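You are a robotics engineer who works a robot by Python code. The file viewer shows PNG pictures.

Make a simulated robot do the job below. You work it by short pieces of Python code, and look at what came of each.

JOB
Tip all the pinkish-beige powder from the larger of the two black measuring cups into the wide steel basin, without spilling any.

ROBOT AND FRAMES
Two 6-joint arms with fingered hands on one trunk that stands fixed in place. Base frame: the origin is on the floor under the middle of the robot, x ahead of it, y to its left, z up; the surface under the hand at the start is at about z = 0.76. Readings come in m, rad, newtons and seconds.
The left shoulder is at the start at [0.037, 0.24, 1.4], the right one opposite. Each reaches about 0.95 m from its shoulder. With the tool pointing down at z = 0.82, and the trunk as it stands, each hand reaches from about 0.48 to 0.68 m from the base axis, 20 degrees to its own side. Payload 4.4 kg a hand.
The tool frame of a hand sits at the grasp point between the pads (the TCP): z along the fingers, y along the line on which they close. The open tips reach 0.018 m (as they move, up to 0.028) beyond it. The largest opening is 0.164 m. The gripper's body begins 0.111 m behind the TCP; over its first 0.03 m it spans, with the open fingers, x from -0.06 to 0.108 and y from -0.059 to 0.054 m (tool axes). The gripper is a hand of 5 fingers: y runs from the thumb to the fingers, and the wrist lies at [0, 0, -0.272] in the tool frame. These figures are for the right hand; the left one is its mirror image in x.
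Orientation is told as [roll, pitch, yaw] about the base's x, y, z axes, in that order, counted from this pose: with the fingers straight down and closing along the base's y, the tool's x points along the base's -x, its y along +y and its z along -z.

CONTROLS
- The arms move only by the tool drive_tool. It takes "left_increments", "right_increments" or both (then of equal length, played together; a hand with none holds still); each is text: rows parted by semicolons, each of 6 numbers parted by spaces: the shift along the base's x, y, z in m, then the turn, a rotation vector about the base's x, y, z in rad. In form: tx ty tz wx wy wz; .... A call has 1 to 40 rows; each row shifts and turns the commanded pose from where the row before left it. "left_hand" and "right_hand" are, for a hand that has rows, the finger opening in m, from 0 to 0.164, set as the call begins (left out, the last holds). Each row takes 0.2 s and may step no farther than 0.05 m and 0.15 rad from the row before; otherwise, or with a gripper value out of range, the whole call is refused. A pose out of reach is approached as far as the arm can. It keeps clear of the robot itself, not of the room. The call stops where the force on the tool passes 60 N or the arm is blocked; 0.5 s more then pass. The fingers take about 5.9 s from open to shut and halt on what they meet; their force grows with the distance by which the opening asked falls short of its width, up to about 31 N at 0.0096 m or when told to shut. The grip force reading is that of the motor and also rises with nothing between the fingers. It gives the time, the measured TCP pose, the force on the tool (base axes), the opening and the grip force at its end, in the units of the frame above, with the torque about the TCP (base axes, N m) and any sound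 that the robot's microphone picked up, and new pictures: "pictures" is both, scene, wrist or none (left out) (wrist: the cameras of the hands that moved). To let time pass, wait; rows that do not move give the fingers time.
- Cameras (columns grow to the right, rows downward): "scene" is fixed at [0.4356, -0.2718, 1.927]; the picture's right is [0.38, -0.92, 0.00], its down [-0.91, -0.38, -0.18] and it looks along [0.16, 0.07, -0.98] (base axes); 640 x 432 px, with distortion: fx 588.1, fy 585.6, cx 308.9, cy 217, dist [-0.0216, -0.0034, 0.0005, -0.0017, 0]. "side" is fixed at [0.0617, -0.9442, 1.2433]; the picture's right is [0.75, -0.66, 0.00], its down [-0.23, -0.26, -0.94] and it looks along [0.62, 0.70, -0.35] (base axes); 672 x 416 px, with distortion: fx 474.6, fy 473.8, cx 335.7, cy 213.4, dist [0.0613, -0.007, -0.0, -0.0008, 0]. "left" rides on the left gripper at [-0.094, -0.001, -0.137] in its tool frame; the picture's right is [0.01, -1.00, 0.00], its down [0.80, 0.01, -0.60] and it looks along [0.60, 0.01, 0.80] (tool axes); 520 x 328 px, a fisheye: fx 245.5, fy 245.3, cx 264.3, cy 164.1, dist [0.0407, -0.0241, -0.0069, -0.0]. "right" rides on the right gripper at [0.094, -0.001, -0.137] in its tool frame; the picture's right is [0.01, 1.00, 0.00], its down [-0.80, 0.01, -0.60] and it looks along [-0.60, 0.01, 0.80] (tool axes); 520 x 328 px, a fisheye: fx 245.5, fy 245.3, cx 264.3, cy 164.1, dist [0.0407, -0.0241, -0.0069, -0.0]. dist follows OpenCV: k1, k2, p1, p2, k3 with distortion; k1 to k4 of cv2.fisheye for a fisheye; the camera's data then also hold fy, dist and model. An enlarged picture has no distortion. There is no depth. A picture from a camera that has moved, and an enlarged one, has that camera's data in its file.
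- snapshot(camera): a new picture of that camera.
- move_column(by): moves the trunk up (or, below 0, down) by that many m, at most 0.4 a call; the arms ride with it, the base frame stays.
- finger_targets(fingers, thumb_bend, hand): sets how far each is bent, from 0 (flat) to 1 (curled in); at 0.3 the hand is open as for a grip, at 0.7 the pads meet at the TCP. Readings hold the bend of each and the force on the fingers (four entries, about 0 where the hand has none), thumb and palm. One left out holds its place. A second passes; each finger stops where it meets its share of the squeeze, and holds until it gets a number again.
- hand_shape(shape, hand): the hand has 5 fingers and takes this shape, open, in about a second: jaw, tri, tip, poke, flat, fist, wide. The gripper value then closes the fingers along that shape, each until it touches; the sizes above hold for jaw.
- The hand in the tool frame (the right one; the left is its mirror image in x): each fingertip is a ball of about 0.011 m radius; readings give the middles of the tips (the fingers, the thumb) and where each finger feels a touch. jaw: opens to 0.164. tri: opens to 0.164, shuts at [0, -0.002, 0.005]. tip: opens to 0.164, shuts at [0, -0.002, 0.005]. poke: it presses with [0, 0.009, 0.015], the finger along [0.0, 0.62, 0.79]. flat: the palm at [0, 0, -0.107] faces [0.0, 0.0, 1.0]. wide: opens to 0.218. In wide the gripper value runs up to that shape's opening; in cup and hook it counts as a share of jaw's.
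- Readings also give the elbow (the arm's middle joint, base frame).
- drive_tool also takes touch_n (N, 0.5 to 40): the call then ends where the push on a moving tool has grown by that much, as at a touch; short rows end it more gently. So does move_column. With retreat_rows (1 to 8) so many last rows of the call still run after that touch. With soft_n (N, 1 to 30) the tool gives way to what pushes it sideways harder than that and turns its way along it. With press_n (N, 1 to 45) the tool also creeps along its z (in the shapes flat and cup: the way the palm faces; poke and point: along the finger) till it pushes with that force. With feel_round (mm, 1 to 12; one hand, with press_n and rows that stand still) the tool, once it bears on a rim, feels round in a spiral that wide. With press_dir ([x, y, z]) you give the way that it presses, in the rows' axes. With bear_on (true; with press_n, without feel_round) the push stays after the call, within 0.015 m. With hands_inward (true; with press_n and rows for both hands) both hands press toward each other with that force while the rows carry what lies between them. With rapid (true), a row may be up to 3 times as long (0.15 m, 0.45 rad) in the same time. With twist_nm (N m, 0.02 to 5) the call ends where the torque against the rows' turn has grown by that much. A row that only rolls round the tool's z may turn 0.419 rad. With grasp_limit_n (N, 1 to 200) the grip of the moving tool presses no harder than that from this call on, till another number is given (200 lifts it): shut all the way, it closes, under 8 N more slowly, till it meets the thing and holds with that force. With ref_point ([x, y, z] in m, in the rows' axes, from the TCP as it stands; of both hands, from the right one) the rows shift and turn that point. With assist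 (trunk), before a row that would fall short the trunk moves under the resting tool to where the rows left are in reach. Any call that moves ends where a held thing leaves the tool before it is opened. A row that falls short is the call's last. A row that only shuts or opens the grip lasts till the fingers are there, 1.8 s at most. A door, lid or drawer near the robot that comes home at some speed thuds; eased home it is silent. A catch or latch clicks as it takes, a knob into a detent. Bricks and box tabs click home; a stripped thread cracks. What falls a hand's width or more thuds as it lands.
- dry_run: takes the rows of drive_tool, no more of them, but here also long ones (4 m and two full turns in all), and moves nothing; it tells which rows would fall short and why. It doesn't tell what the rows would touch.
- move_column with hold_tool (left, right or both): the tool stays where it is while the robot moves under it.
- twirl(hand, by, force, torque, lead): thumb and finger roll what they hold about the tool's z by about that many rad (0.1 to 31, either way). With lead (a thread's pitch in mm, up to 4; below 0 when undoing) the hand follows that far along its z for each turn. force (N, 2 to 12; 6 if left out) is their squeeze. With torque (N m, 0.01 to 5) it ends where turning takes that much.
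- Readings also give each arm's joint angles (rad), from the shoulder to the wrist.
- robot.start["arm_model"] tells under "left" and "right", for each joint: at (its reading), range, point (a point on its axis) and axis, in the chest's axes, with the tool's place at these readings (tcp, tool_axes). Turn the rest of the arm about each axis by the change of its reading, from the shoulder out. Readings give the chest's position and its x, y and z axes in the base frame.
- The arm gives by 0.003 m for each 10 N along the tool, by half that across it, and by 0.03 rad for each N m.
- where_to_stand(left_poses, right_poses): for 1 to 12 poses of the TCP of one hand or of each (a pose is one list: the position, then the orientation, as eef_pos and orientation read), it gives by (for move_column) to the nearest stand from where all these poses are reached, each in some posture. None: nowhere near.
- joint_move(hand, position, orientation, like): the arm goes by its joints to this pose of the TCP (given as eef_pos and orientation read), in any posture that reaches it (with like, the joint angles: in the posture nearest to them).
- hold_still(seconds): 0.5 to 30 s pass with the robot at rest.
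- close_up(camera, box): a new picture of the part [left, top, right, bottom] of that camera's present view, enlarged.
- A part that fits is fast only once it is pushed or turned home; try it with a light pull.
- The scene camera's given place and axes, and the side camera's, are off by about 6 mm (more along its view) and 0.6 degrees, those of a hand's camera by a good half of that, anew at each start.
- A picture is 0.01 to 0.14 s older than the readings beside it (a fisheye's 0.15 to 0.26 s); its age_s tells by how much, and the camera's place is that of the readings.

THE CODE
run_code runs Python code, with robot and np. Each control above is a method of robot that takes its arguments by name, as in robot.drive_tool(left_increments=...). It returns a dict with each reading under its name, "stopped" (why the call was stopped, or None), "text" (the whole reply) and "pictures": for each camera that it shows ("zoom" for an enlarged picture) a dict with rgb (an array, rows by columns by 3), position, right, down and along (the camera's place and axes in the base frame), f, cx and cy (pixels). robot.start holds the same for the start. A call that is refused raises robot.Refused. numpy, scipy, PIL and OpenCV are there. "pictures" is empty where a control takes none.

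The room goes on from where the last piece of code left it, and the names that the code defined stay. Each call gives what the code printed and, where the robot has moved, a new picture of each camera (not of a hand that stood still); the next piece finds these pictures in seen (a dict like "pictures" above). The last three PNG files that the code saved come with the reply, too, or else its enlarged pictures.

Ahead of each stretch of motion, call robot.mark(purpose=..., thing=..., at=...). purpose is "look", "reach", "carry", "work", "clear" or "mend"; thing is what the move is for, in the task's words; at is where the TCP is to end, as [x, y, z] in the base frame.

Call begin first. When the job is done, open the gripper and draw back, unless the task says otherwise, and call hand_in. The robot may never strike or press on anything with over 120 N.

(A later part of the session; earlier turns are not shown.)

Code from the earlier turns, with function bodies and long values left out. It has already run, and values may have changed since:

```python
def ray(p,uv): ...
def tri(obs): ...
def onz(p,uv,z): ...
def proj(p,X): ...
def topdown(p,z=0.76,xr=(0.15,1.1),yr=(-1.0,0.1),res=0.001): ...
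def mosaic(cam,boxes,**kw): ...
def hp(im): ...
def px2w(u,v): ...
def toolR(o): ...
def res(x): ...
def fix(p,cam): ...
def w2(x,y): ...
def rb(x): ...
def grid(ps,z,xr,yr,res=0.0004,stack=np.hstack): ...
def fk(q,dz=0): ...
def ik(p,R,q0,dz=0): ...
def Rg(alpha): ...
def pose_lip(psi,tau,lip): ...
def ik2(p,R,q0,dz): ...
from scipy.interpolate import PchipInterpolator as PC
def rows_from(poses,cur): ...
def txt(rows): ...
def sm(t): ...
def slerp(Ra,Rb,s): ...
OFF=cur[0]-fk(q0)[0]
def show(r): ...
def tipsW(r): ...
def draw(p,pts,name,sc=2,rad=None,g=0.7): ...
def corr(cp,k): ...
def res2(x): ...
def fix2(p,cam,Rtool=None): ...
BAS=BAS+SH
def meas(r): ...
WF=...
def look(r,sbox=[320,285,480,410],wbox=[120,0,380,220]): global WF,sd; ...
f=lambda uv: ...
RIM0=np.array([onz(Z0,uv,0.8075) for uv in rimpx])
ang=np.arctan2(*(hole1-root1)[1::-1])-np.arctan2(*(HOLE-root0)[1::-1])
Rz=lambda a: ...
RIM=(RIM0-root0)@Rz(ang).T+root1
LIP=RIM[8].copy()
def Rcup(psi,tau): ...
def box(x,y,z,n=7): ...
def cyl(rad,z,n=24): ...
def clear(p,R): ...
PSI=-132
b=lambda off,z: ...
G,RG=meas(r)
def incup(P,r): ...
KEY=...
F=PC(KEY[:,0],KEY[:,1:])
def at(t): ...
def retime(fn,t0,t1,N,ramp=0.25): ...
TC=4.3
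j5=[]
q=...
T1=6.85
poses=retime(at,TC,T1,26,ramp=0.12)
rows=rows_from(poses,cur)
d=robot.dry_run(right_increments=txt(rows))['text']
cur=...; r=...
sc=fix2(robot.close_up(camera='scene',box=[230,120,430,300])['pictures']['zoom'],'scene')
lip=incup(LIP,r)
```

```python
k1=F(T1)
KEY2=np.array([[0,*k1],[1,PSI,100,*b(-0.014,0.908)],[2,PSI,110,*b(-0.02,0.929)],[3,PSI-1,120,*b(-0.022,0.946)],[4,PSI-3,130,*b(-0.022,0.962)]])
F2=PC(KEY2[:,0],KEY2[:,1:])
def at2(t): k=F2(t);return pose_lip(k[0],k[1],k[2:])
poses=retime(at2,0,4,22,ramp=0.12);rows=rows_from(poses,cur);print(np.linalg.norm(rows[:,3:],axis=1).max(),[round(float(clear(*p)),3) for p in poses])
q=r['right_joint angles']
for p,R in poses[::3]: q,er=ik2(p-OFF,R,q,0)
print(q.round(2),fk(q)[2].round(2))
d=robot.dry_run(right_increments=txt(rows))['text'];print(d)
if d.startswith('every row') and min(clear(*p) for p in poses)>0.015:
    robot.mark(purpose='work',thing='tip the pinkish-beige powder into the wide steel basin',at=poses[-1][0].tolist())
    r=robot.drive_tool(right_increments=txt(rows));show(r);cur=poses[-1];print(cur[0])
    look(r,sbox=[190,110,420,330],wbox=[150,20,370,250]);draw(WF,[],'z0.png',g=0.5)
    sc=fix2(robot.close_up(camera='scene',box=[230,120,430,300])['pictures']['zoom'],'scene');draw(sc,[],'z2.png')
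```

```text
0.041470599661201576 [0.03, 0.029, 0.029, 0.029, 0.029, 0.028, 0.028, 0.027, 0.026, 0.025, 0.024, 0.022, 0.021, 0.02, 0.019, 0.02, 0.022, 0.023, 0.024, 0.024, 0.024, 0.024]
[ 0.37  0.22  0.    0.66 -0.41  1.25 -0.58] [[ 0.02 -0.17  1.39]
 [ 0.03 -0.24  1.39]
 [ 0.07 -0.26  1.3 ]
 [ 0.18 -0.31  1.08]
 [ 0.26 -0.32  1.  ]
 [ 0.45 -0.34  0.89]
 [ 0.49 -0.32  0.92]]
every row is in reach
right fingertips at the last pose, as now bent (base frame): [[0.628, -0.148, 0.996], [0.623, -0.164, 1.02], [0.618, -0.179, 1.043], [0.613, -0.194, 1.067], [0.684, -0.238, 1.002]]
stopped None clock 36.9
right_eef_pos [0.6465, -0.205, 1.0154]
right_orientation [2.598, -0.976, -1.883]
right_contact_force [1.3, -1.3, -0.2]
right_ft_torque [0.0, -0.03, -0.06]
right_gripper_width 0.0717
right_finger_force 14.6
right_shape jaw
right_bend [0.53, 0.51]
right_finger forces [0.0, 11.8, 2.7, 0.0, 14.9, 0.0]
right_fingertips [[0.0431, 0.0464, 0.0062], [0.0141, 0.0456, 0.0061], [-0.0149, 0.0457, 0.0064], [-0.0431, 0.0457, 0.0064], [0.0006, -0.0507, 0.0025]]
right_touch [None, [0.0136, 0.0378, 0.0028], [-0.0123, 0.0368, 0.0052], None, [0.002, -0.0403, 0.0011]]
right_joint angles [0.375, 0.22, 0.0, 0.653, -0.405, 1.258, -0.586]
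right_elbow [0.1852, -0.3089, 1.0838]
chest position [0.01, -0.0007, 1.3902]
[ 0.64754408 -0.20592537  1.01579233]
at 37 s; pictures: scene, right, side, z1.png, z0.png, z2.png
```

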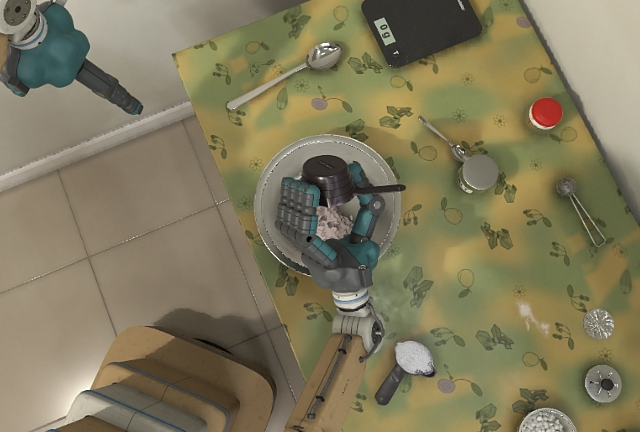

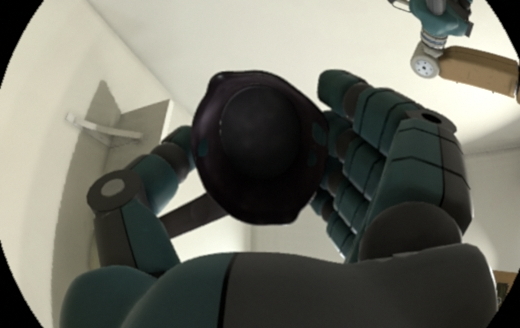

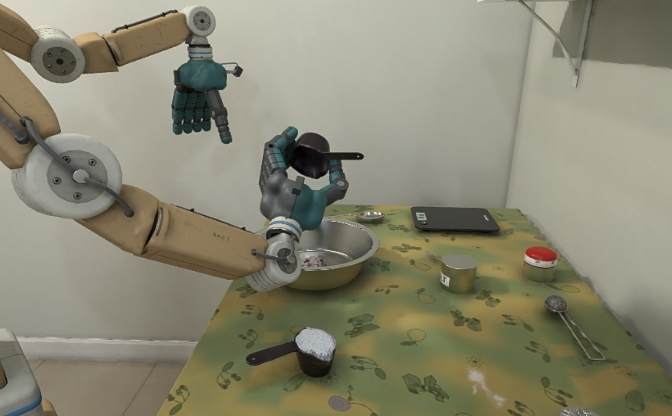

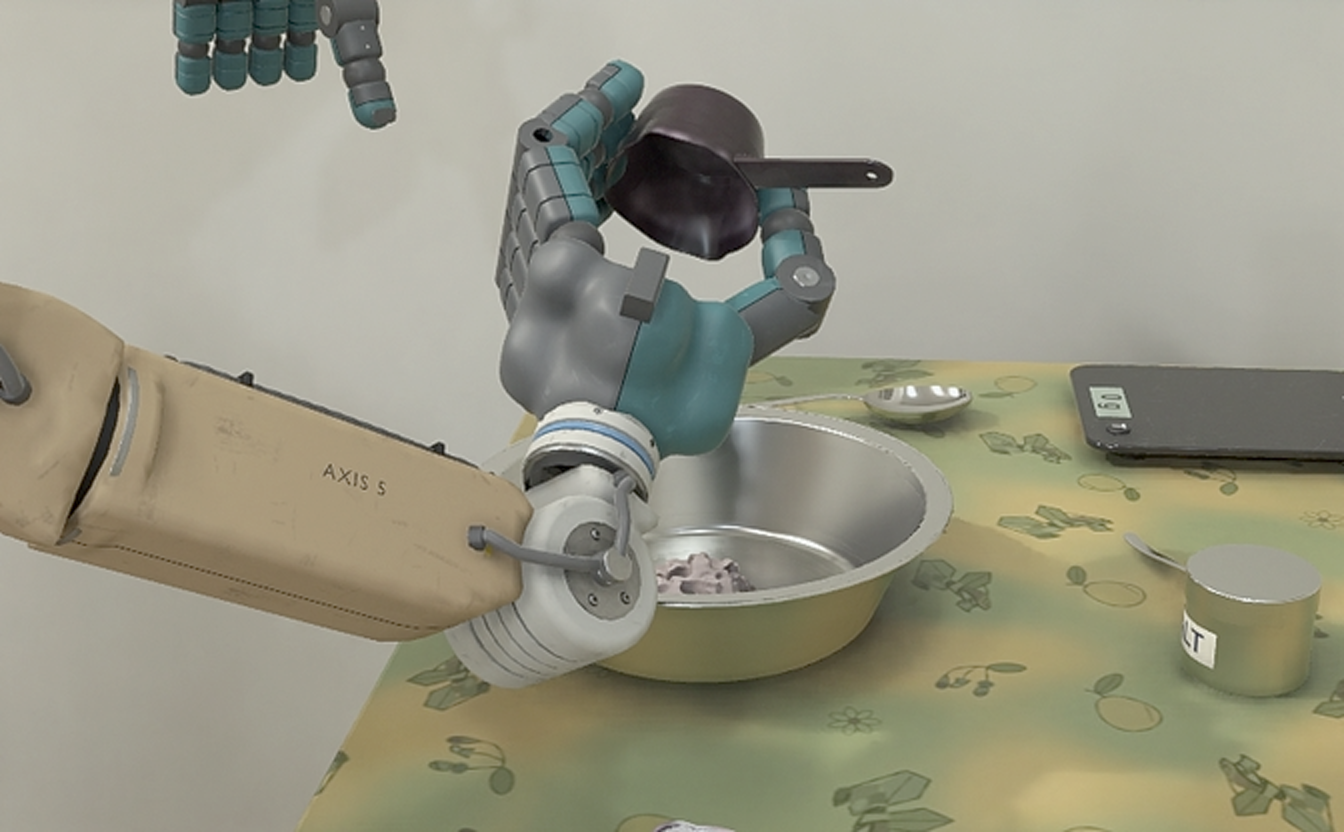

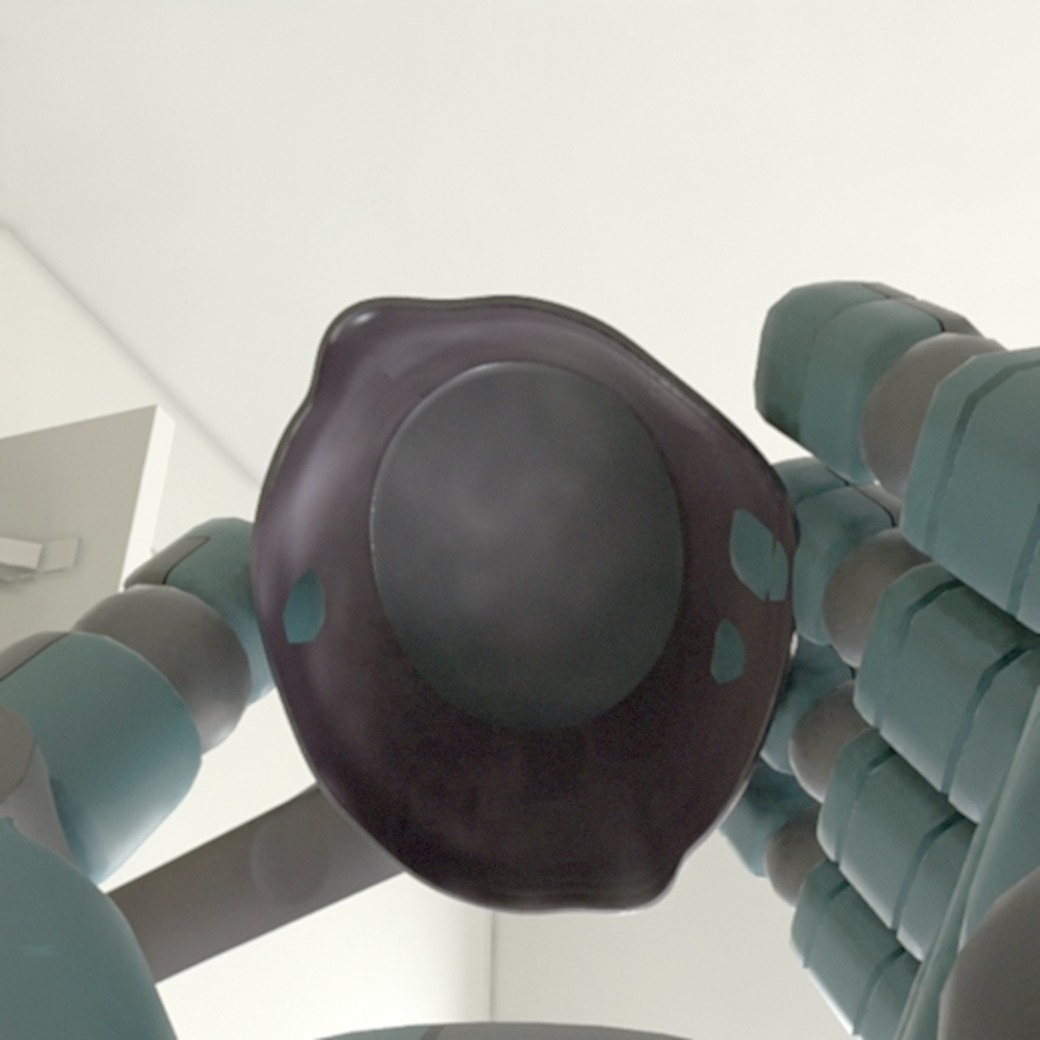

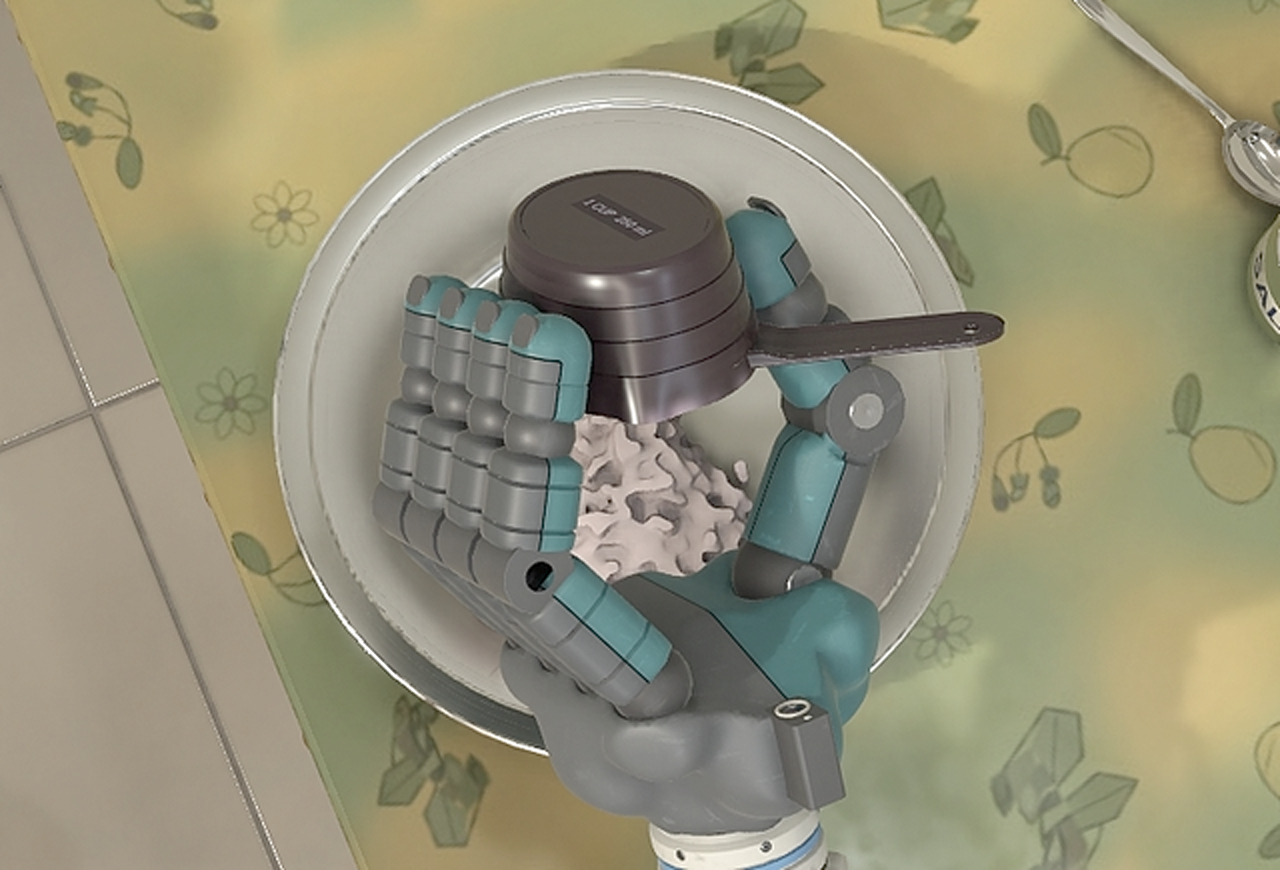

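```python
LIP0=RIM0[8];PS0=-np.degrees(ang)
KEY3=np.array([[0,*F2(4)],[1,PSI,105,*b(-0.015,0.945)],[2,PSI,65,*b(0.015,0.925)],[3,PSI+4,24,*b(0.075,0.915)],[4,PSI*0.72,9,0.575,-0.43,0.915],[5,PSI*0.3,2,0.583,-0.565,0.89],[6,PS0-3,0,LIP0[0]-0.001,LIP0[1]-0.001,0.845],[7,PS0,0,LIP0[0],LIP0[1],LIP0[2]+0.008]])
F3=PC(KEY3[:,0],KEY3[:,1:])
def at3(t): k=F3(t);return pose_lip(k[0],k[1],k[2:])
poses=retime(at3,0,7,40,ramp=0.11);rows=rows_from(poses,cur);print(np.linalg.norm(rows[:,:3],axis=1).round(3),np.linalg.norm(rows[:,3:],axis=1).max(),[round(float(clear(*p)),3) for p in poses])
END=pose_lip(PS0,0,LIP0);print(END[0],G)
d=robot.dry_run(right_increments=txt(rows))['text'];print(d)
if d.startswith('every row') and np.linalg.norm(rows[:,3:],axis=1).max()<0.1495 and min(clear(*p) for p in poses[:-4])>0.018:
    robot.mark(purpose='carry',thing='larger black measuring cup',at=END[0].tolist())
    r=robot.drive_tool(right_increments=txt(rows));cur=poses[-1];print(r['stopped'],r['right_eef_pos'],r['right_contact_force'])
    if r['stopped'] is None:
        dz=END[0][2]-0.002-r['right_eef_pos'][2]
        r=robot.drive_tool(right_increments=txt(np.array([[0,0,dz/5,0,0,0]]*5)),touch_n=2.5)
    show(r);look(r,sbox=[330,250,510,416],wbox=[130,40,390,270])
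```

```text
[0.001 0.002 0.004 0.005 0.007 0.007 0.007 0.007 0.007 0.008 0.008 0.01
 0.011 0.012 0.013 0.016 0.023 0.024 0.024 0.024 0.023 0.023 0.022 0.02
 0.019 0.019 0.018 0.018 0.018 0.018 0.018 0.017 0.017 0.017 0.017 0.018
 0.016 0.015 0.01  0.003] 0.14055274503125986 [0.025, 0.026, 0.026, 0.031, 0.046, 0.062, 0.074, 0.087, 0.101, 0.107, 0.103, 0.1, 0.096, 0.091, 0.086, 0.079, 0.068, 0.051, 0.04, 0.039, 0.044, 0.048, 0.05, 0.05, 0.052, 0.061, 0.073, 0.087, 0.09, 0.09, 0.087, 0.082, 0.076, 0.068, 0.06, 0.049, 0.036, 0.021, 0.011, 0.008]
[ 0.5381749  -0.59204545  0.7927    ] [ 0.5419 -0.5906  0.7927]
every row is in reach
right fingertips at the last pose, as now bent (base frame): [[0.54, -0.655, 0.804], [0.519, -0.636, 0.797], [0.498, -0.618, 0.792], [0.477, -0.599, 0.785], [0.572, -0.553, 0.798]]
None [0.5371, -0.591, 0.7995] [0.1, -1.0, -0.6]
stopped None clock 46.5
right_eef_pos [0.5376, -0.5905, 0.7913]
right_orientation [-0.003, 0.211, 2.42]
right_contact_force [-0.3, -0.6, -0.1]
right_ft_torque [0.04, 0.0, -0.02]
right_gripper_width 0.0717
right_finger_force 15.2
right_shape jaw
right_bend [0.53, 0.51]
right_finger forces [0.0, 11.8, 2.8, 0.0, 15.0, 0.0]
right_fingertips [[0.0431, 0.0464, 0.0062], [0.0141, 0.0456, 0.0061], [-0.0149, 0.0457, 0.0064], [-0.0431, 0.0457, 0.0064], [0.0006, -0.0507, 0.0025]]
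right_touch [None, [0.0129, 0.0379, 0.0031], [-0.012, 0.037, 0.0047], None, [0.0022, -0.0408, 0.0017]]
right_joint angles [0.412, 0.642, 0.0, 0.86, -2.611, 1.185, -1.121]
right_elbow [0.192, -0.4431, 1.1483]
chest position [0.0101, -0.0022, 1.3909]
at 47 s; pictures: scene, right, side, z0.png, z1.png
```

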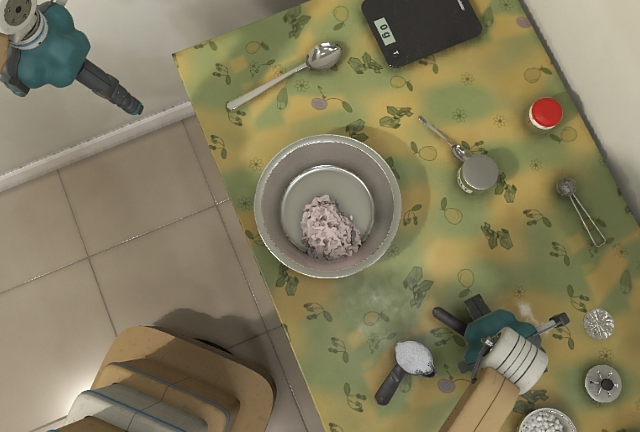

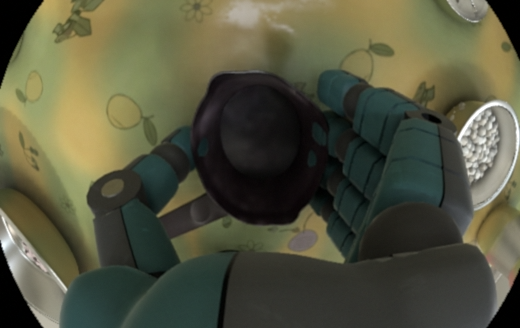

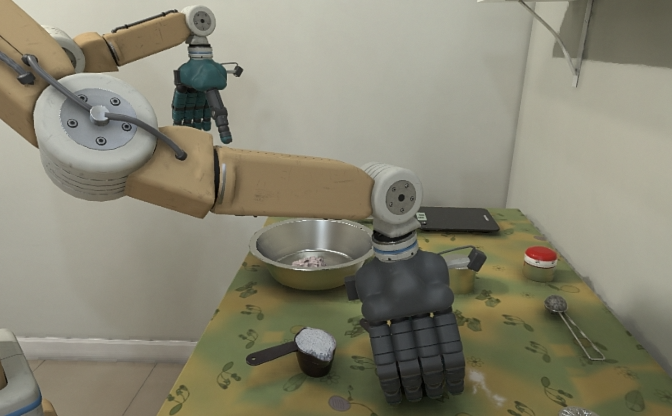

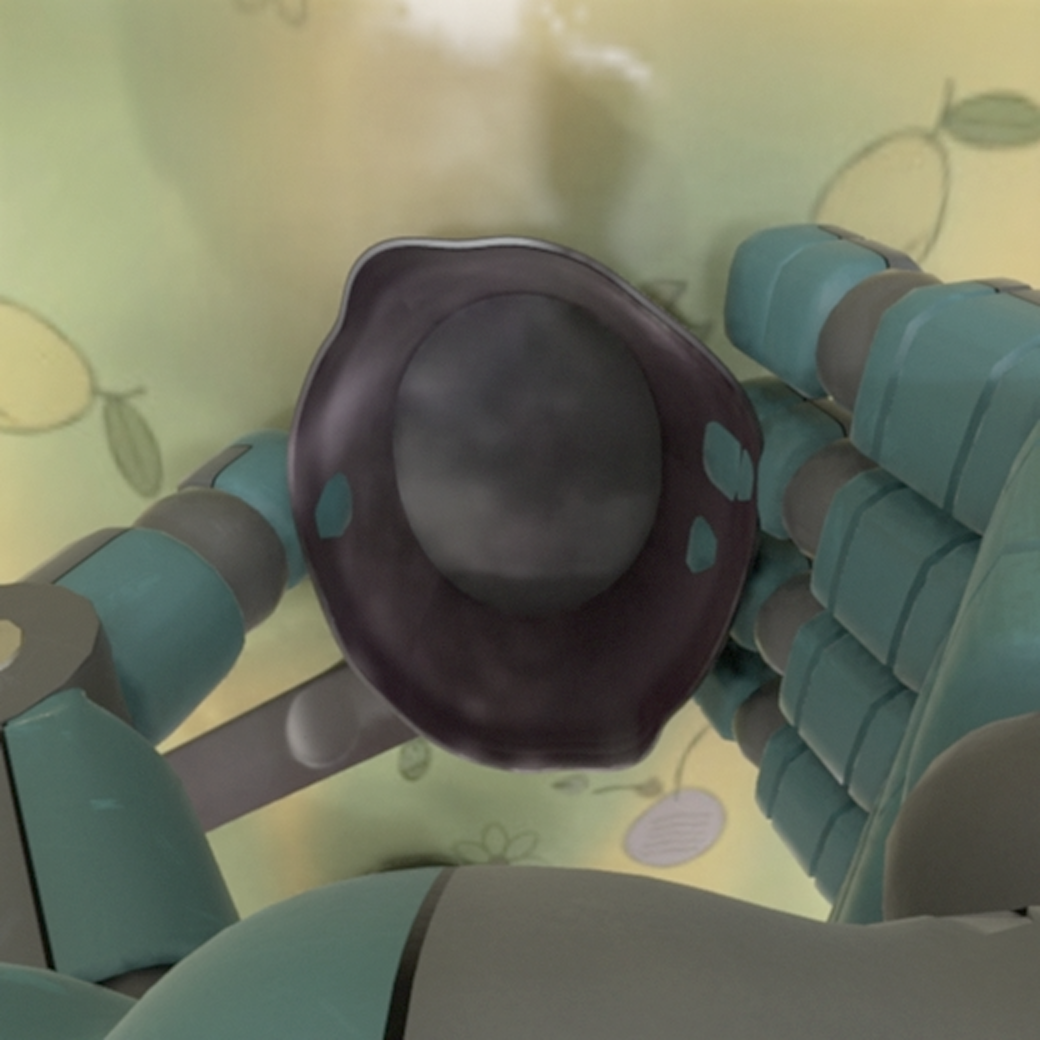

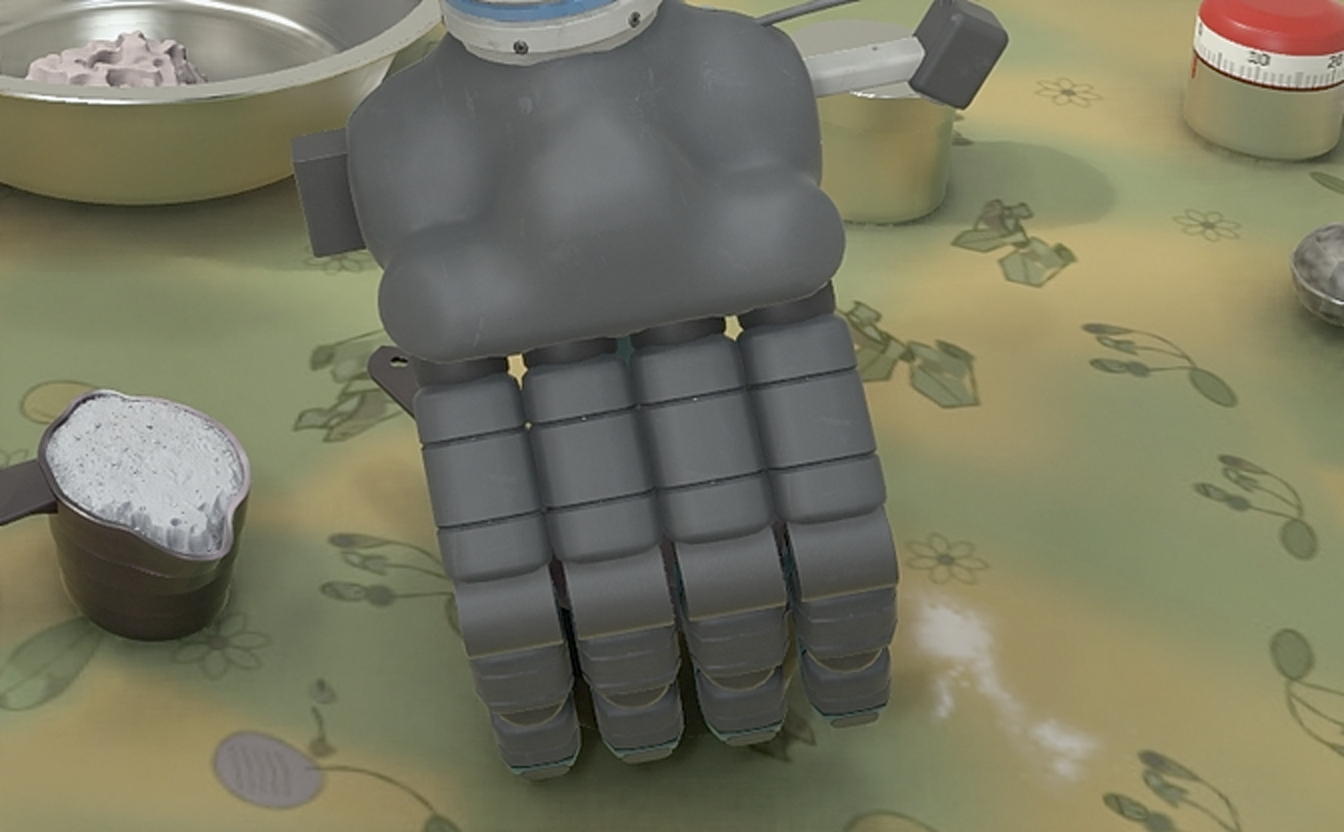

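```python
m=meas(r);endp=m[0]+[-0.13,0.0,0.22];c1=m[0]+[0,0,0.12];c2=m[0]+[-0.01,0,0.19]
poses=[m]*7
for i in range(1,13):
    s=sm(i/12);poses.append(((1-s)**3*m[0]+3*s*(1-s)**2*c1+3*s*s*(1-s)*c2+s**3*endp,m[1]))
rows=rows_from(poses,m)
d=robot.dry_run(right_increments=txt(rows))['text'];print(d)
if d.startswith('every row'):
    robot.mark(purpose='clear',thing='larger black measuring cup',at=endp.tolist())
    r=robot.drive_tool(right_increments=txt(rows),right_hand=0.135);show(r)
    draw(robot.close_up(camera='scene',box=[200,110,460,330])['pictures']['zoom'],[],'z0.png',g=1)
    draw(robot.close_up(camera='side',box=[190,200,520,416])['pictures']['zoom'],[],'z1.png',g=0.8)
    draw(robot.close_up(camera='right',box=[130,0,400,250])['pictures']['zoom'],[],'z2.png',g=0.8)
```

```text
every row is in reach
right fingertips at the last pose, as now bent (base frame): [[0.411, -0.655, 1.014], [0.389, -0.636, 1.008], [0.368, -0.618, 1.002], [0.347, -0.599, 0.996], [0.442, -0.553, 1.009]]
stopped None clock 52.1
right_eef_pos [0.4084, -0.5921, 1.0103]
right_orientation [-0.005, 0.211, 2.426]
right_contact_force [-0.1, 0.8, 0.1]
right_ft_torque [0.0, 0.0, -0.02]
right_gripper_width 0.1348
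right_finger_force 0.1
right_shape jaw
right_bend [0.37, 0.38]
right_finger forces [0.1, 0.1, 0.0, 0.1, 0.0, 0.0]
right_fingertips [[0.0441, 0.0782, 0.0073], [0.0146, 0.0778, 0.0067], [-0.014, 0.0776, 0.0073], [-0.0435, 0.0775, 0.0069], [0.0003, -0.08, 0.0022]]
right_joint angles [-0.094, 1.314, 0.0, 1.798, -2.009, 1.401, -0.648]
right_elbow [0.0303, -0.5829, 1.2989]
chest position [0.0078, -0.0037, 1.3909]
at 52 s; pictures: scene, right, side, z0.png, z1.png, z2.png
```

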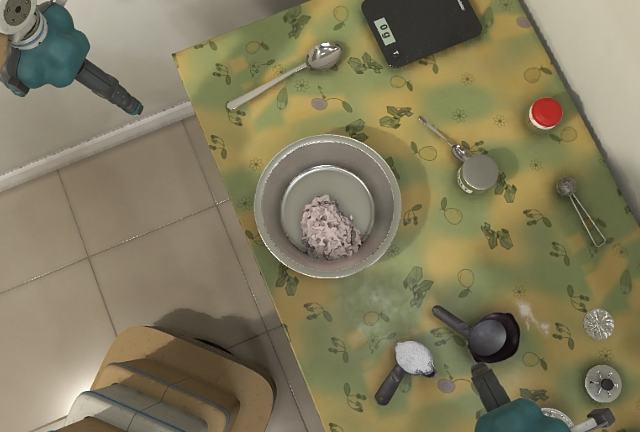

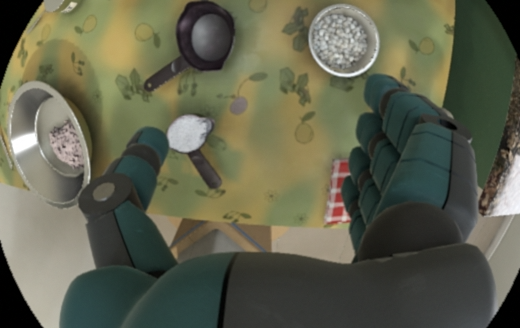

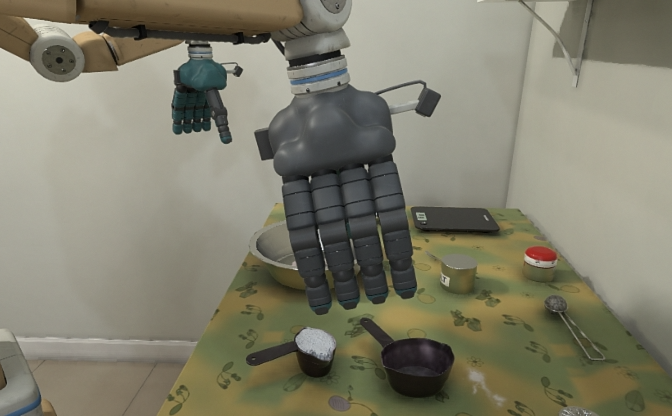

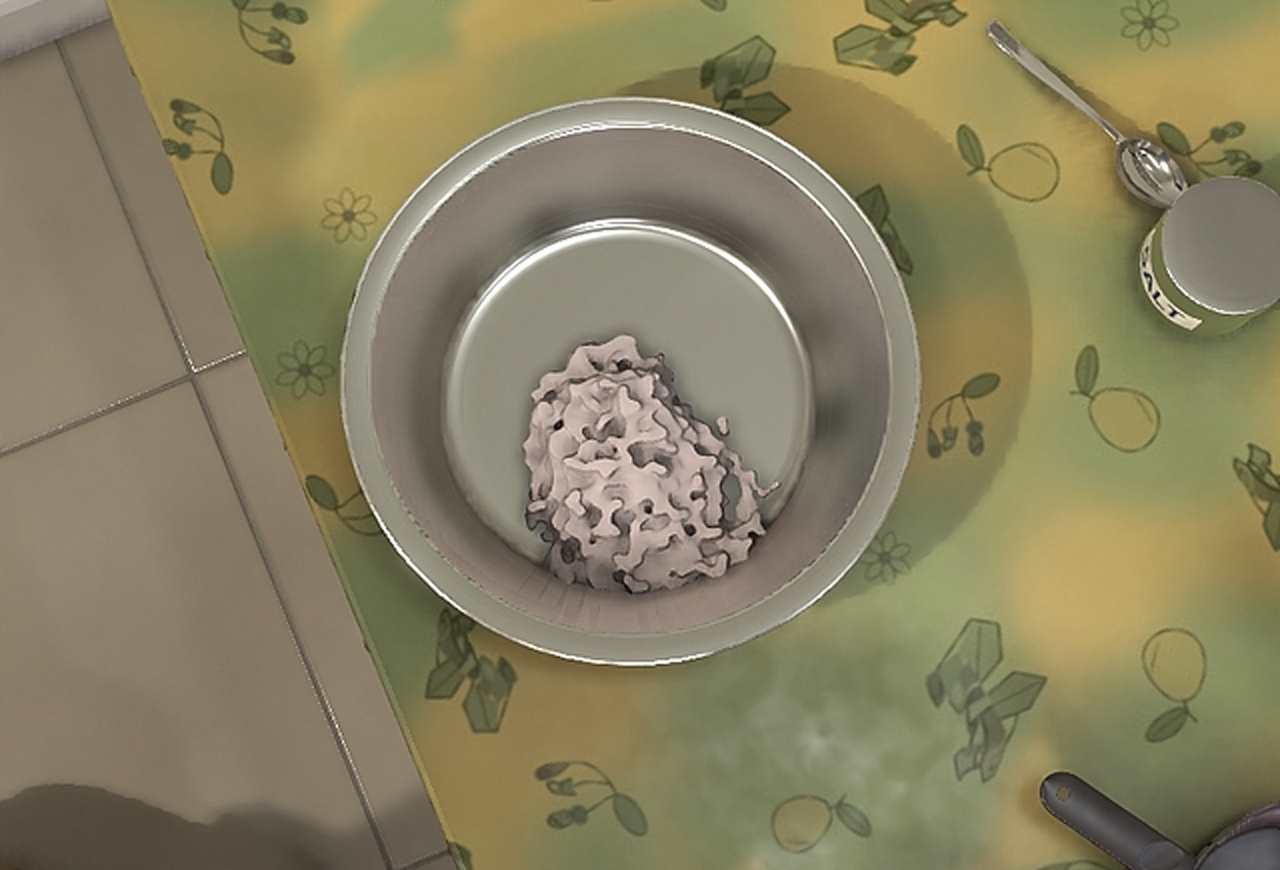

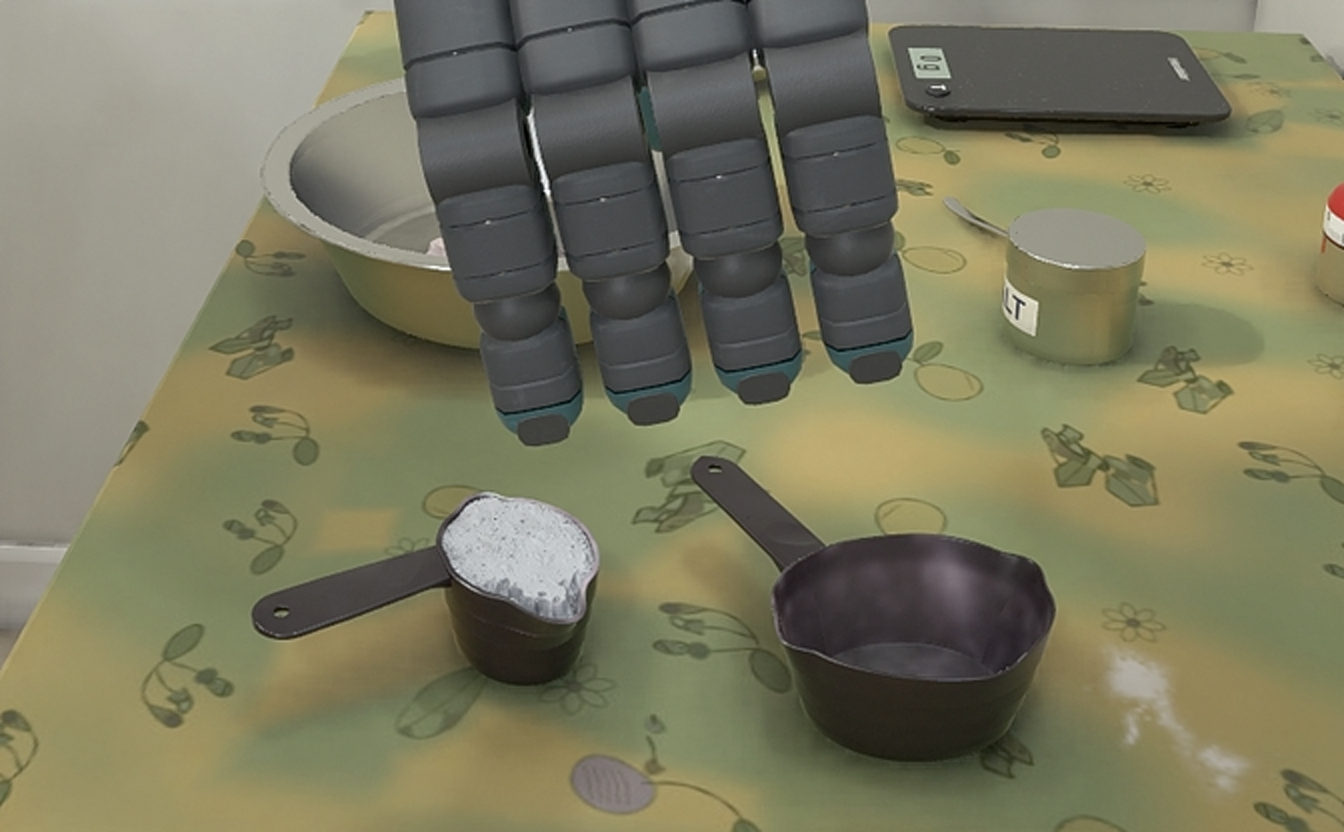

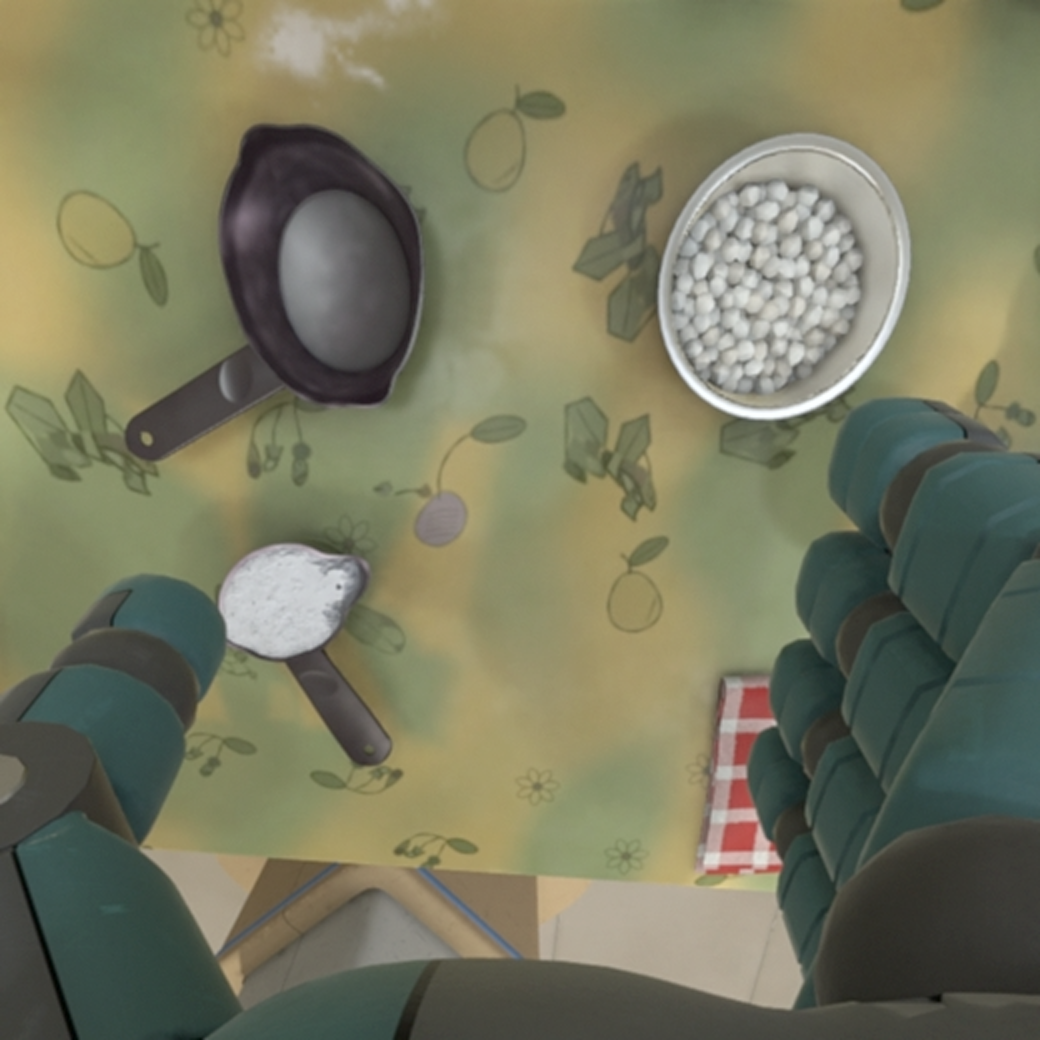

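Request:
hand_in()

```text
Handed in.
```

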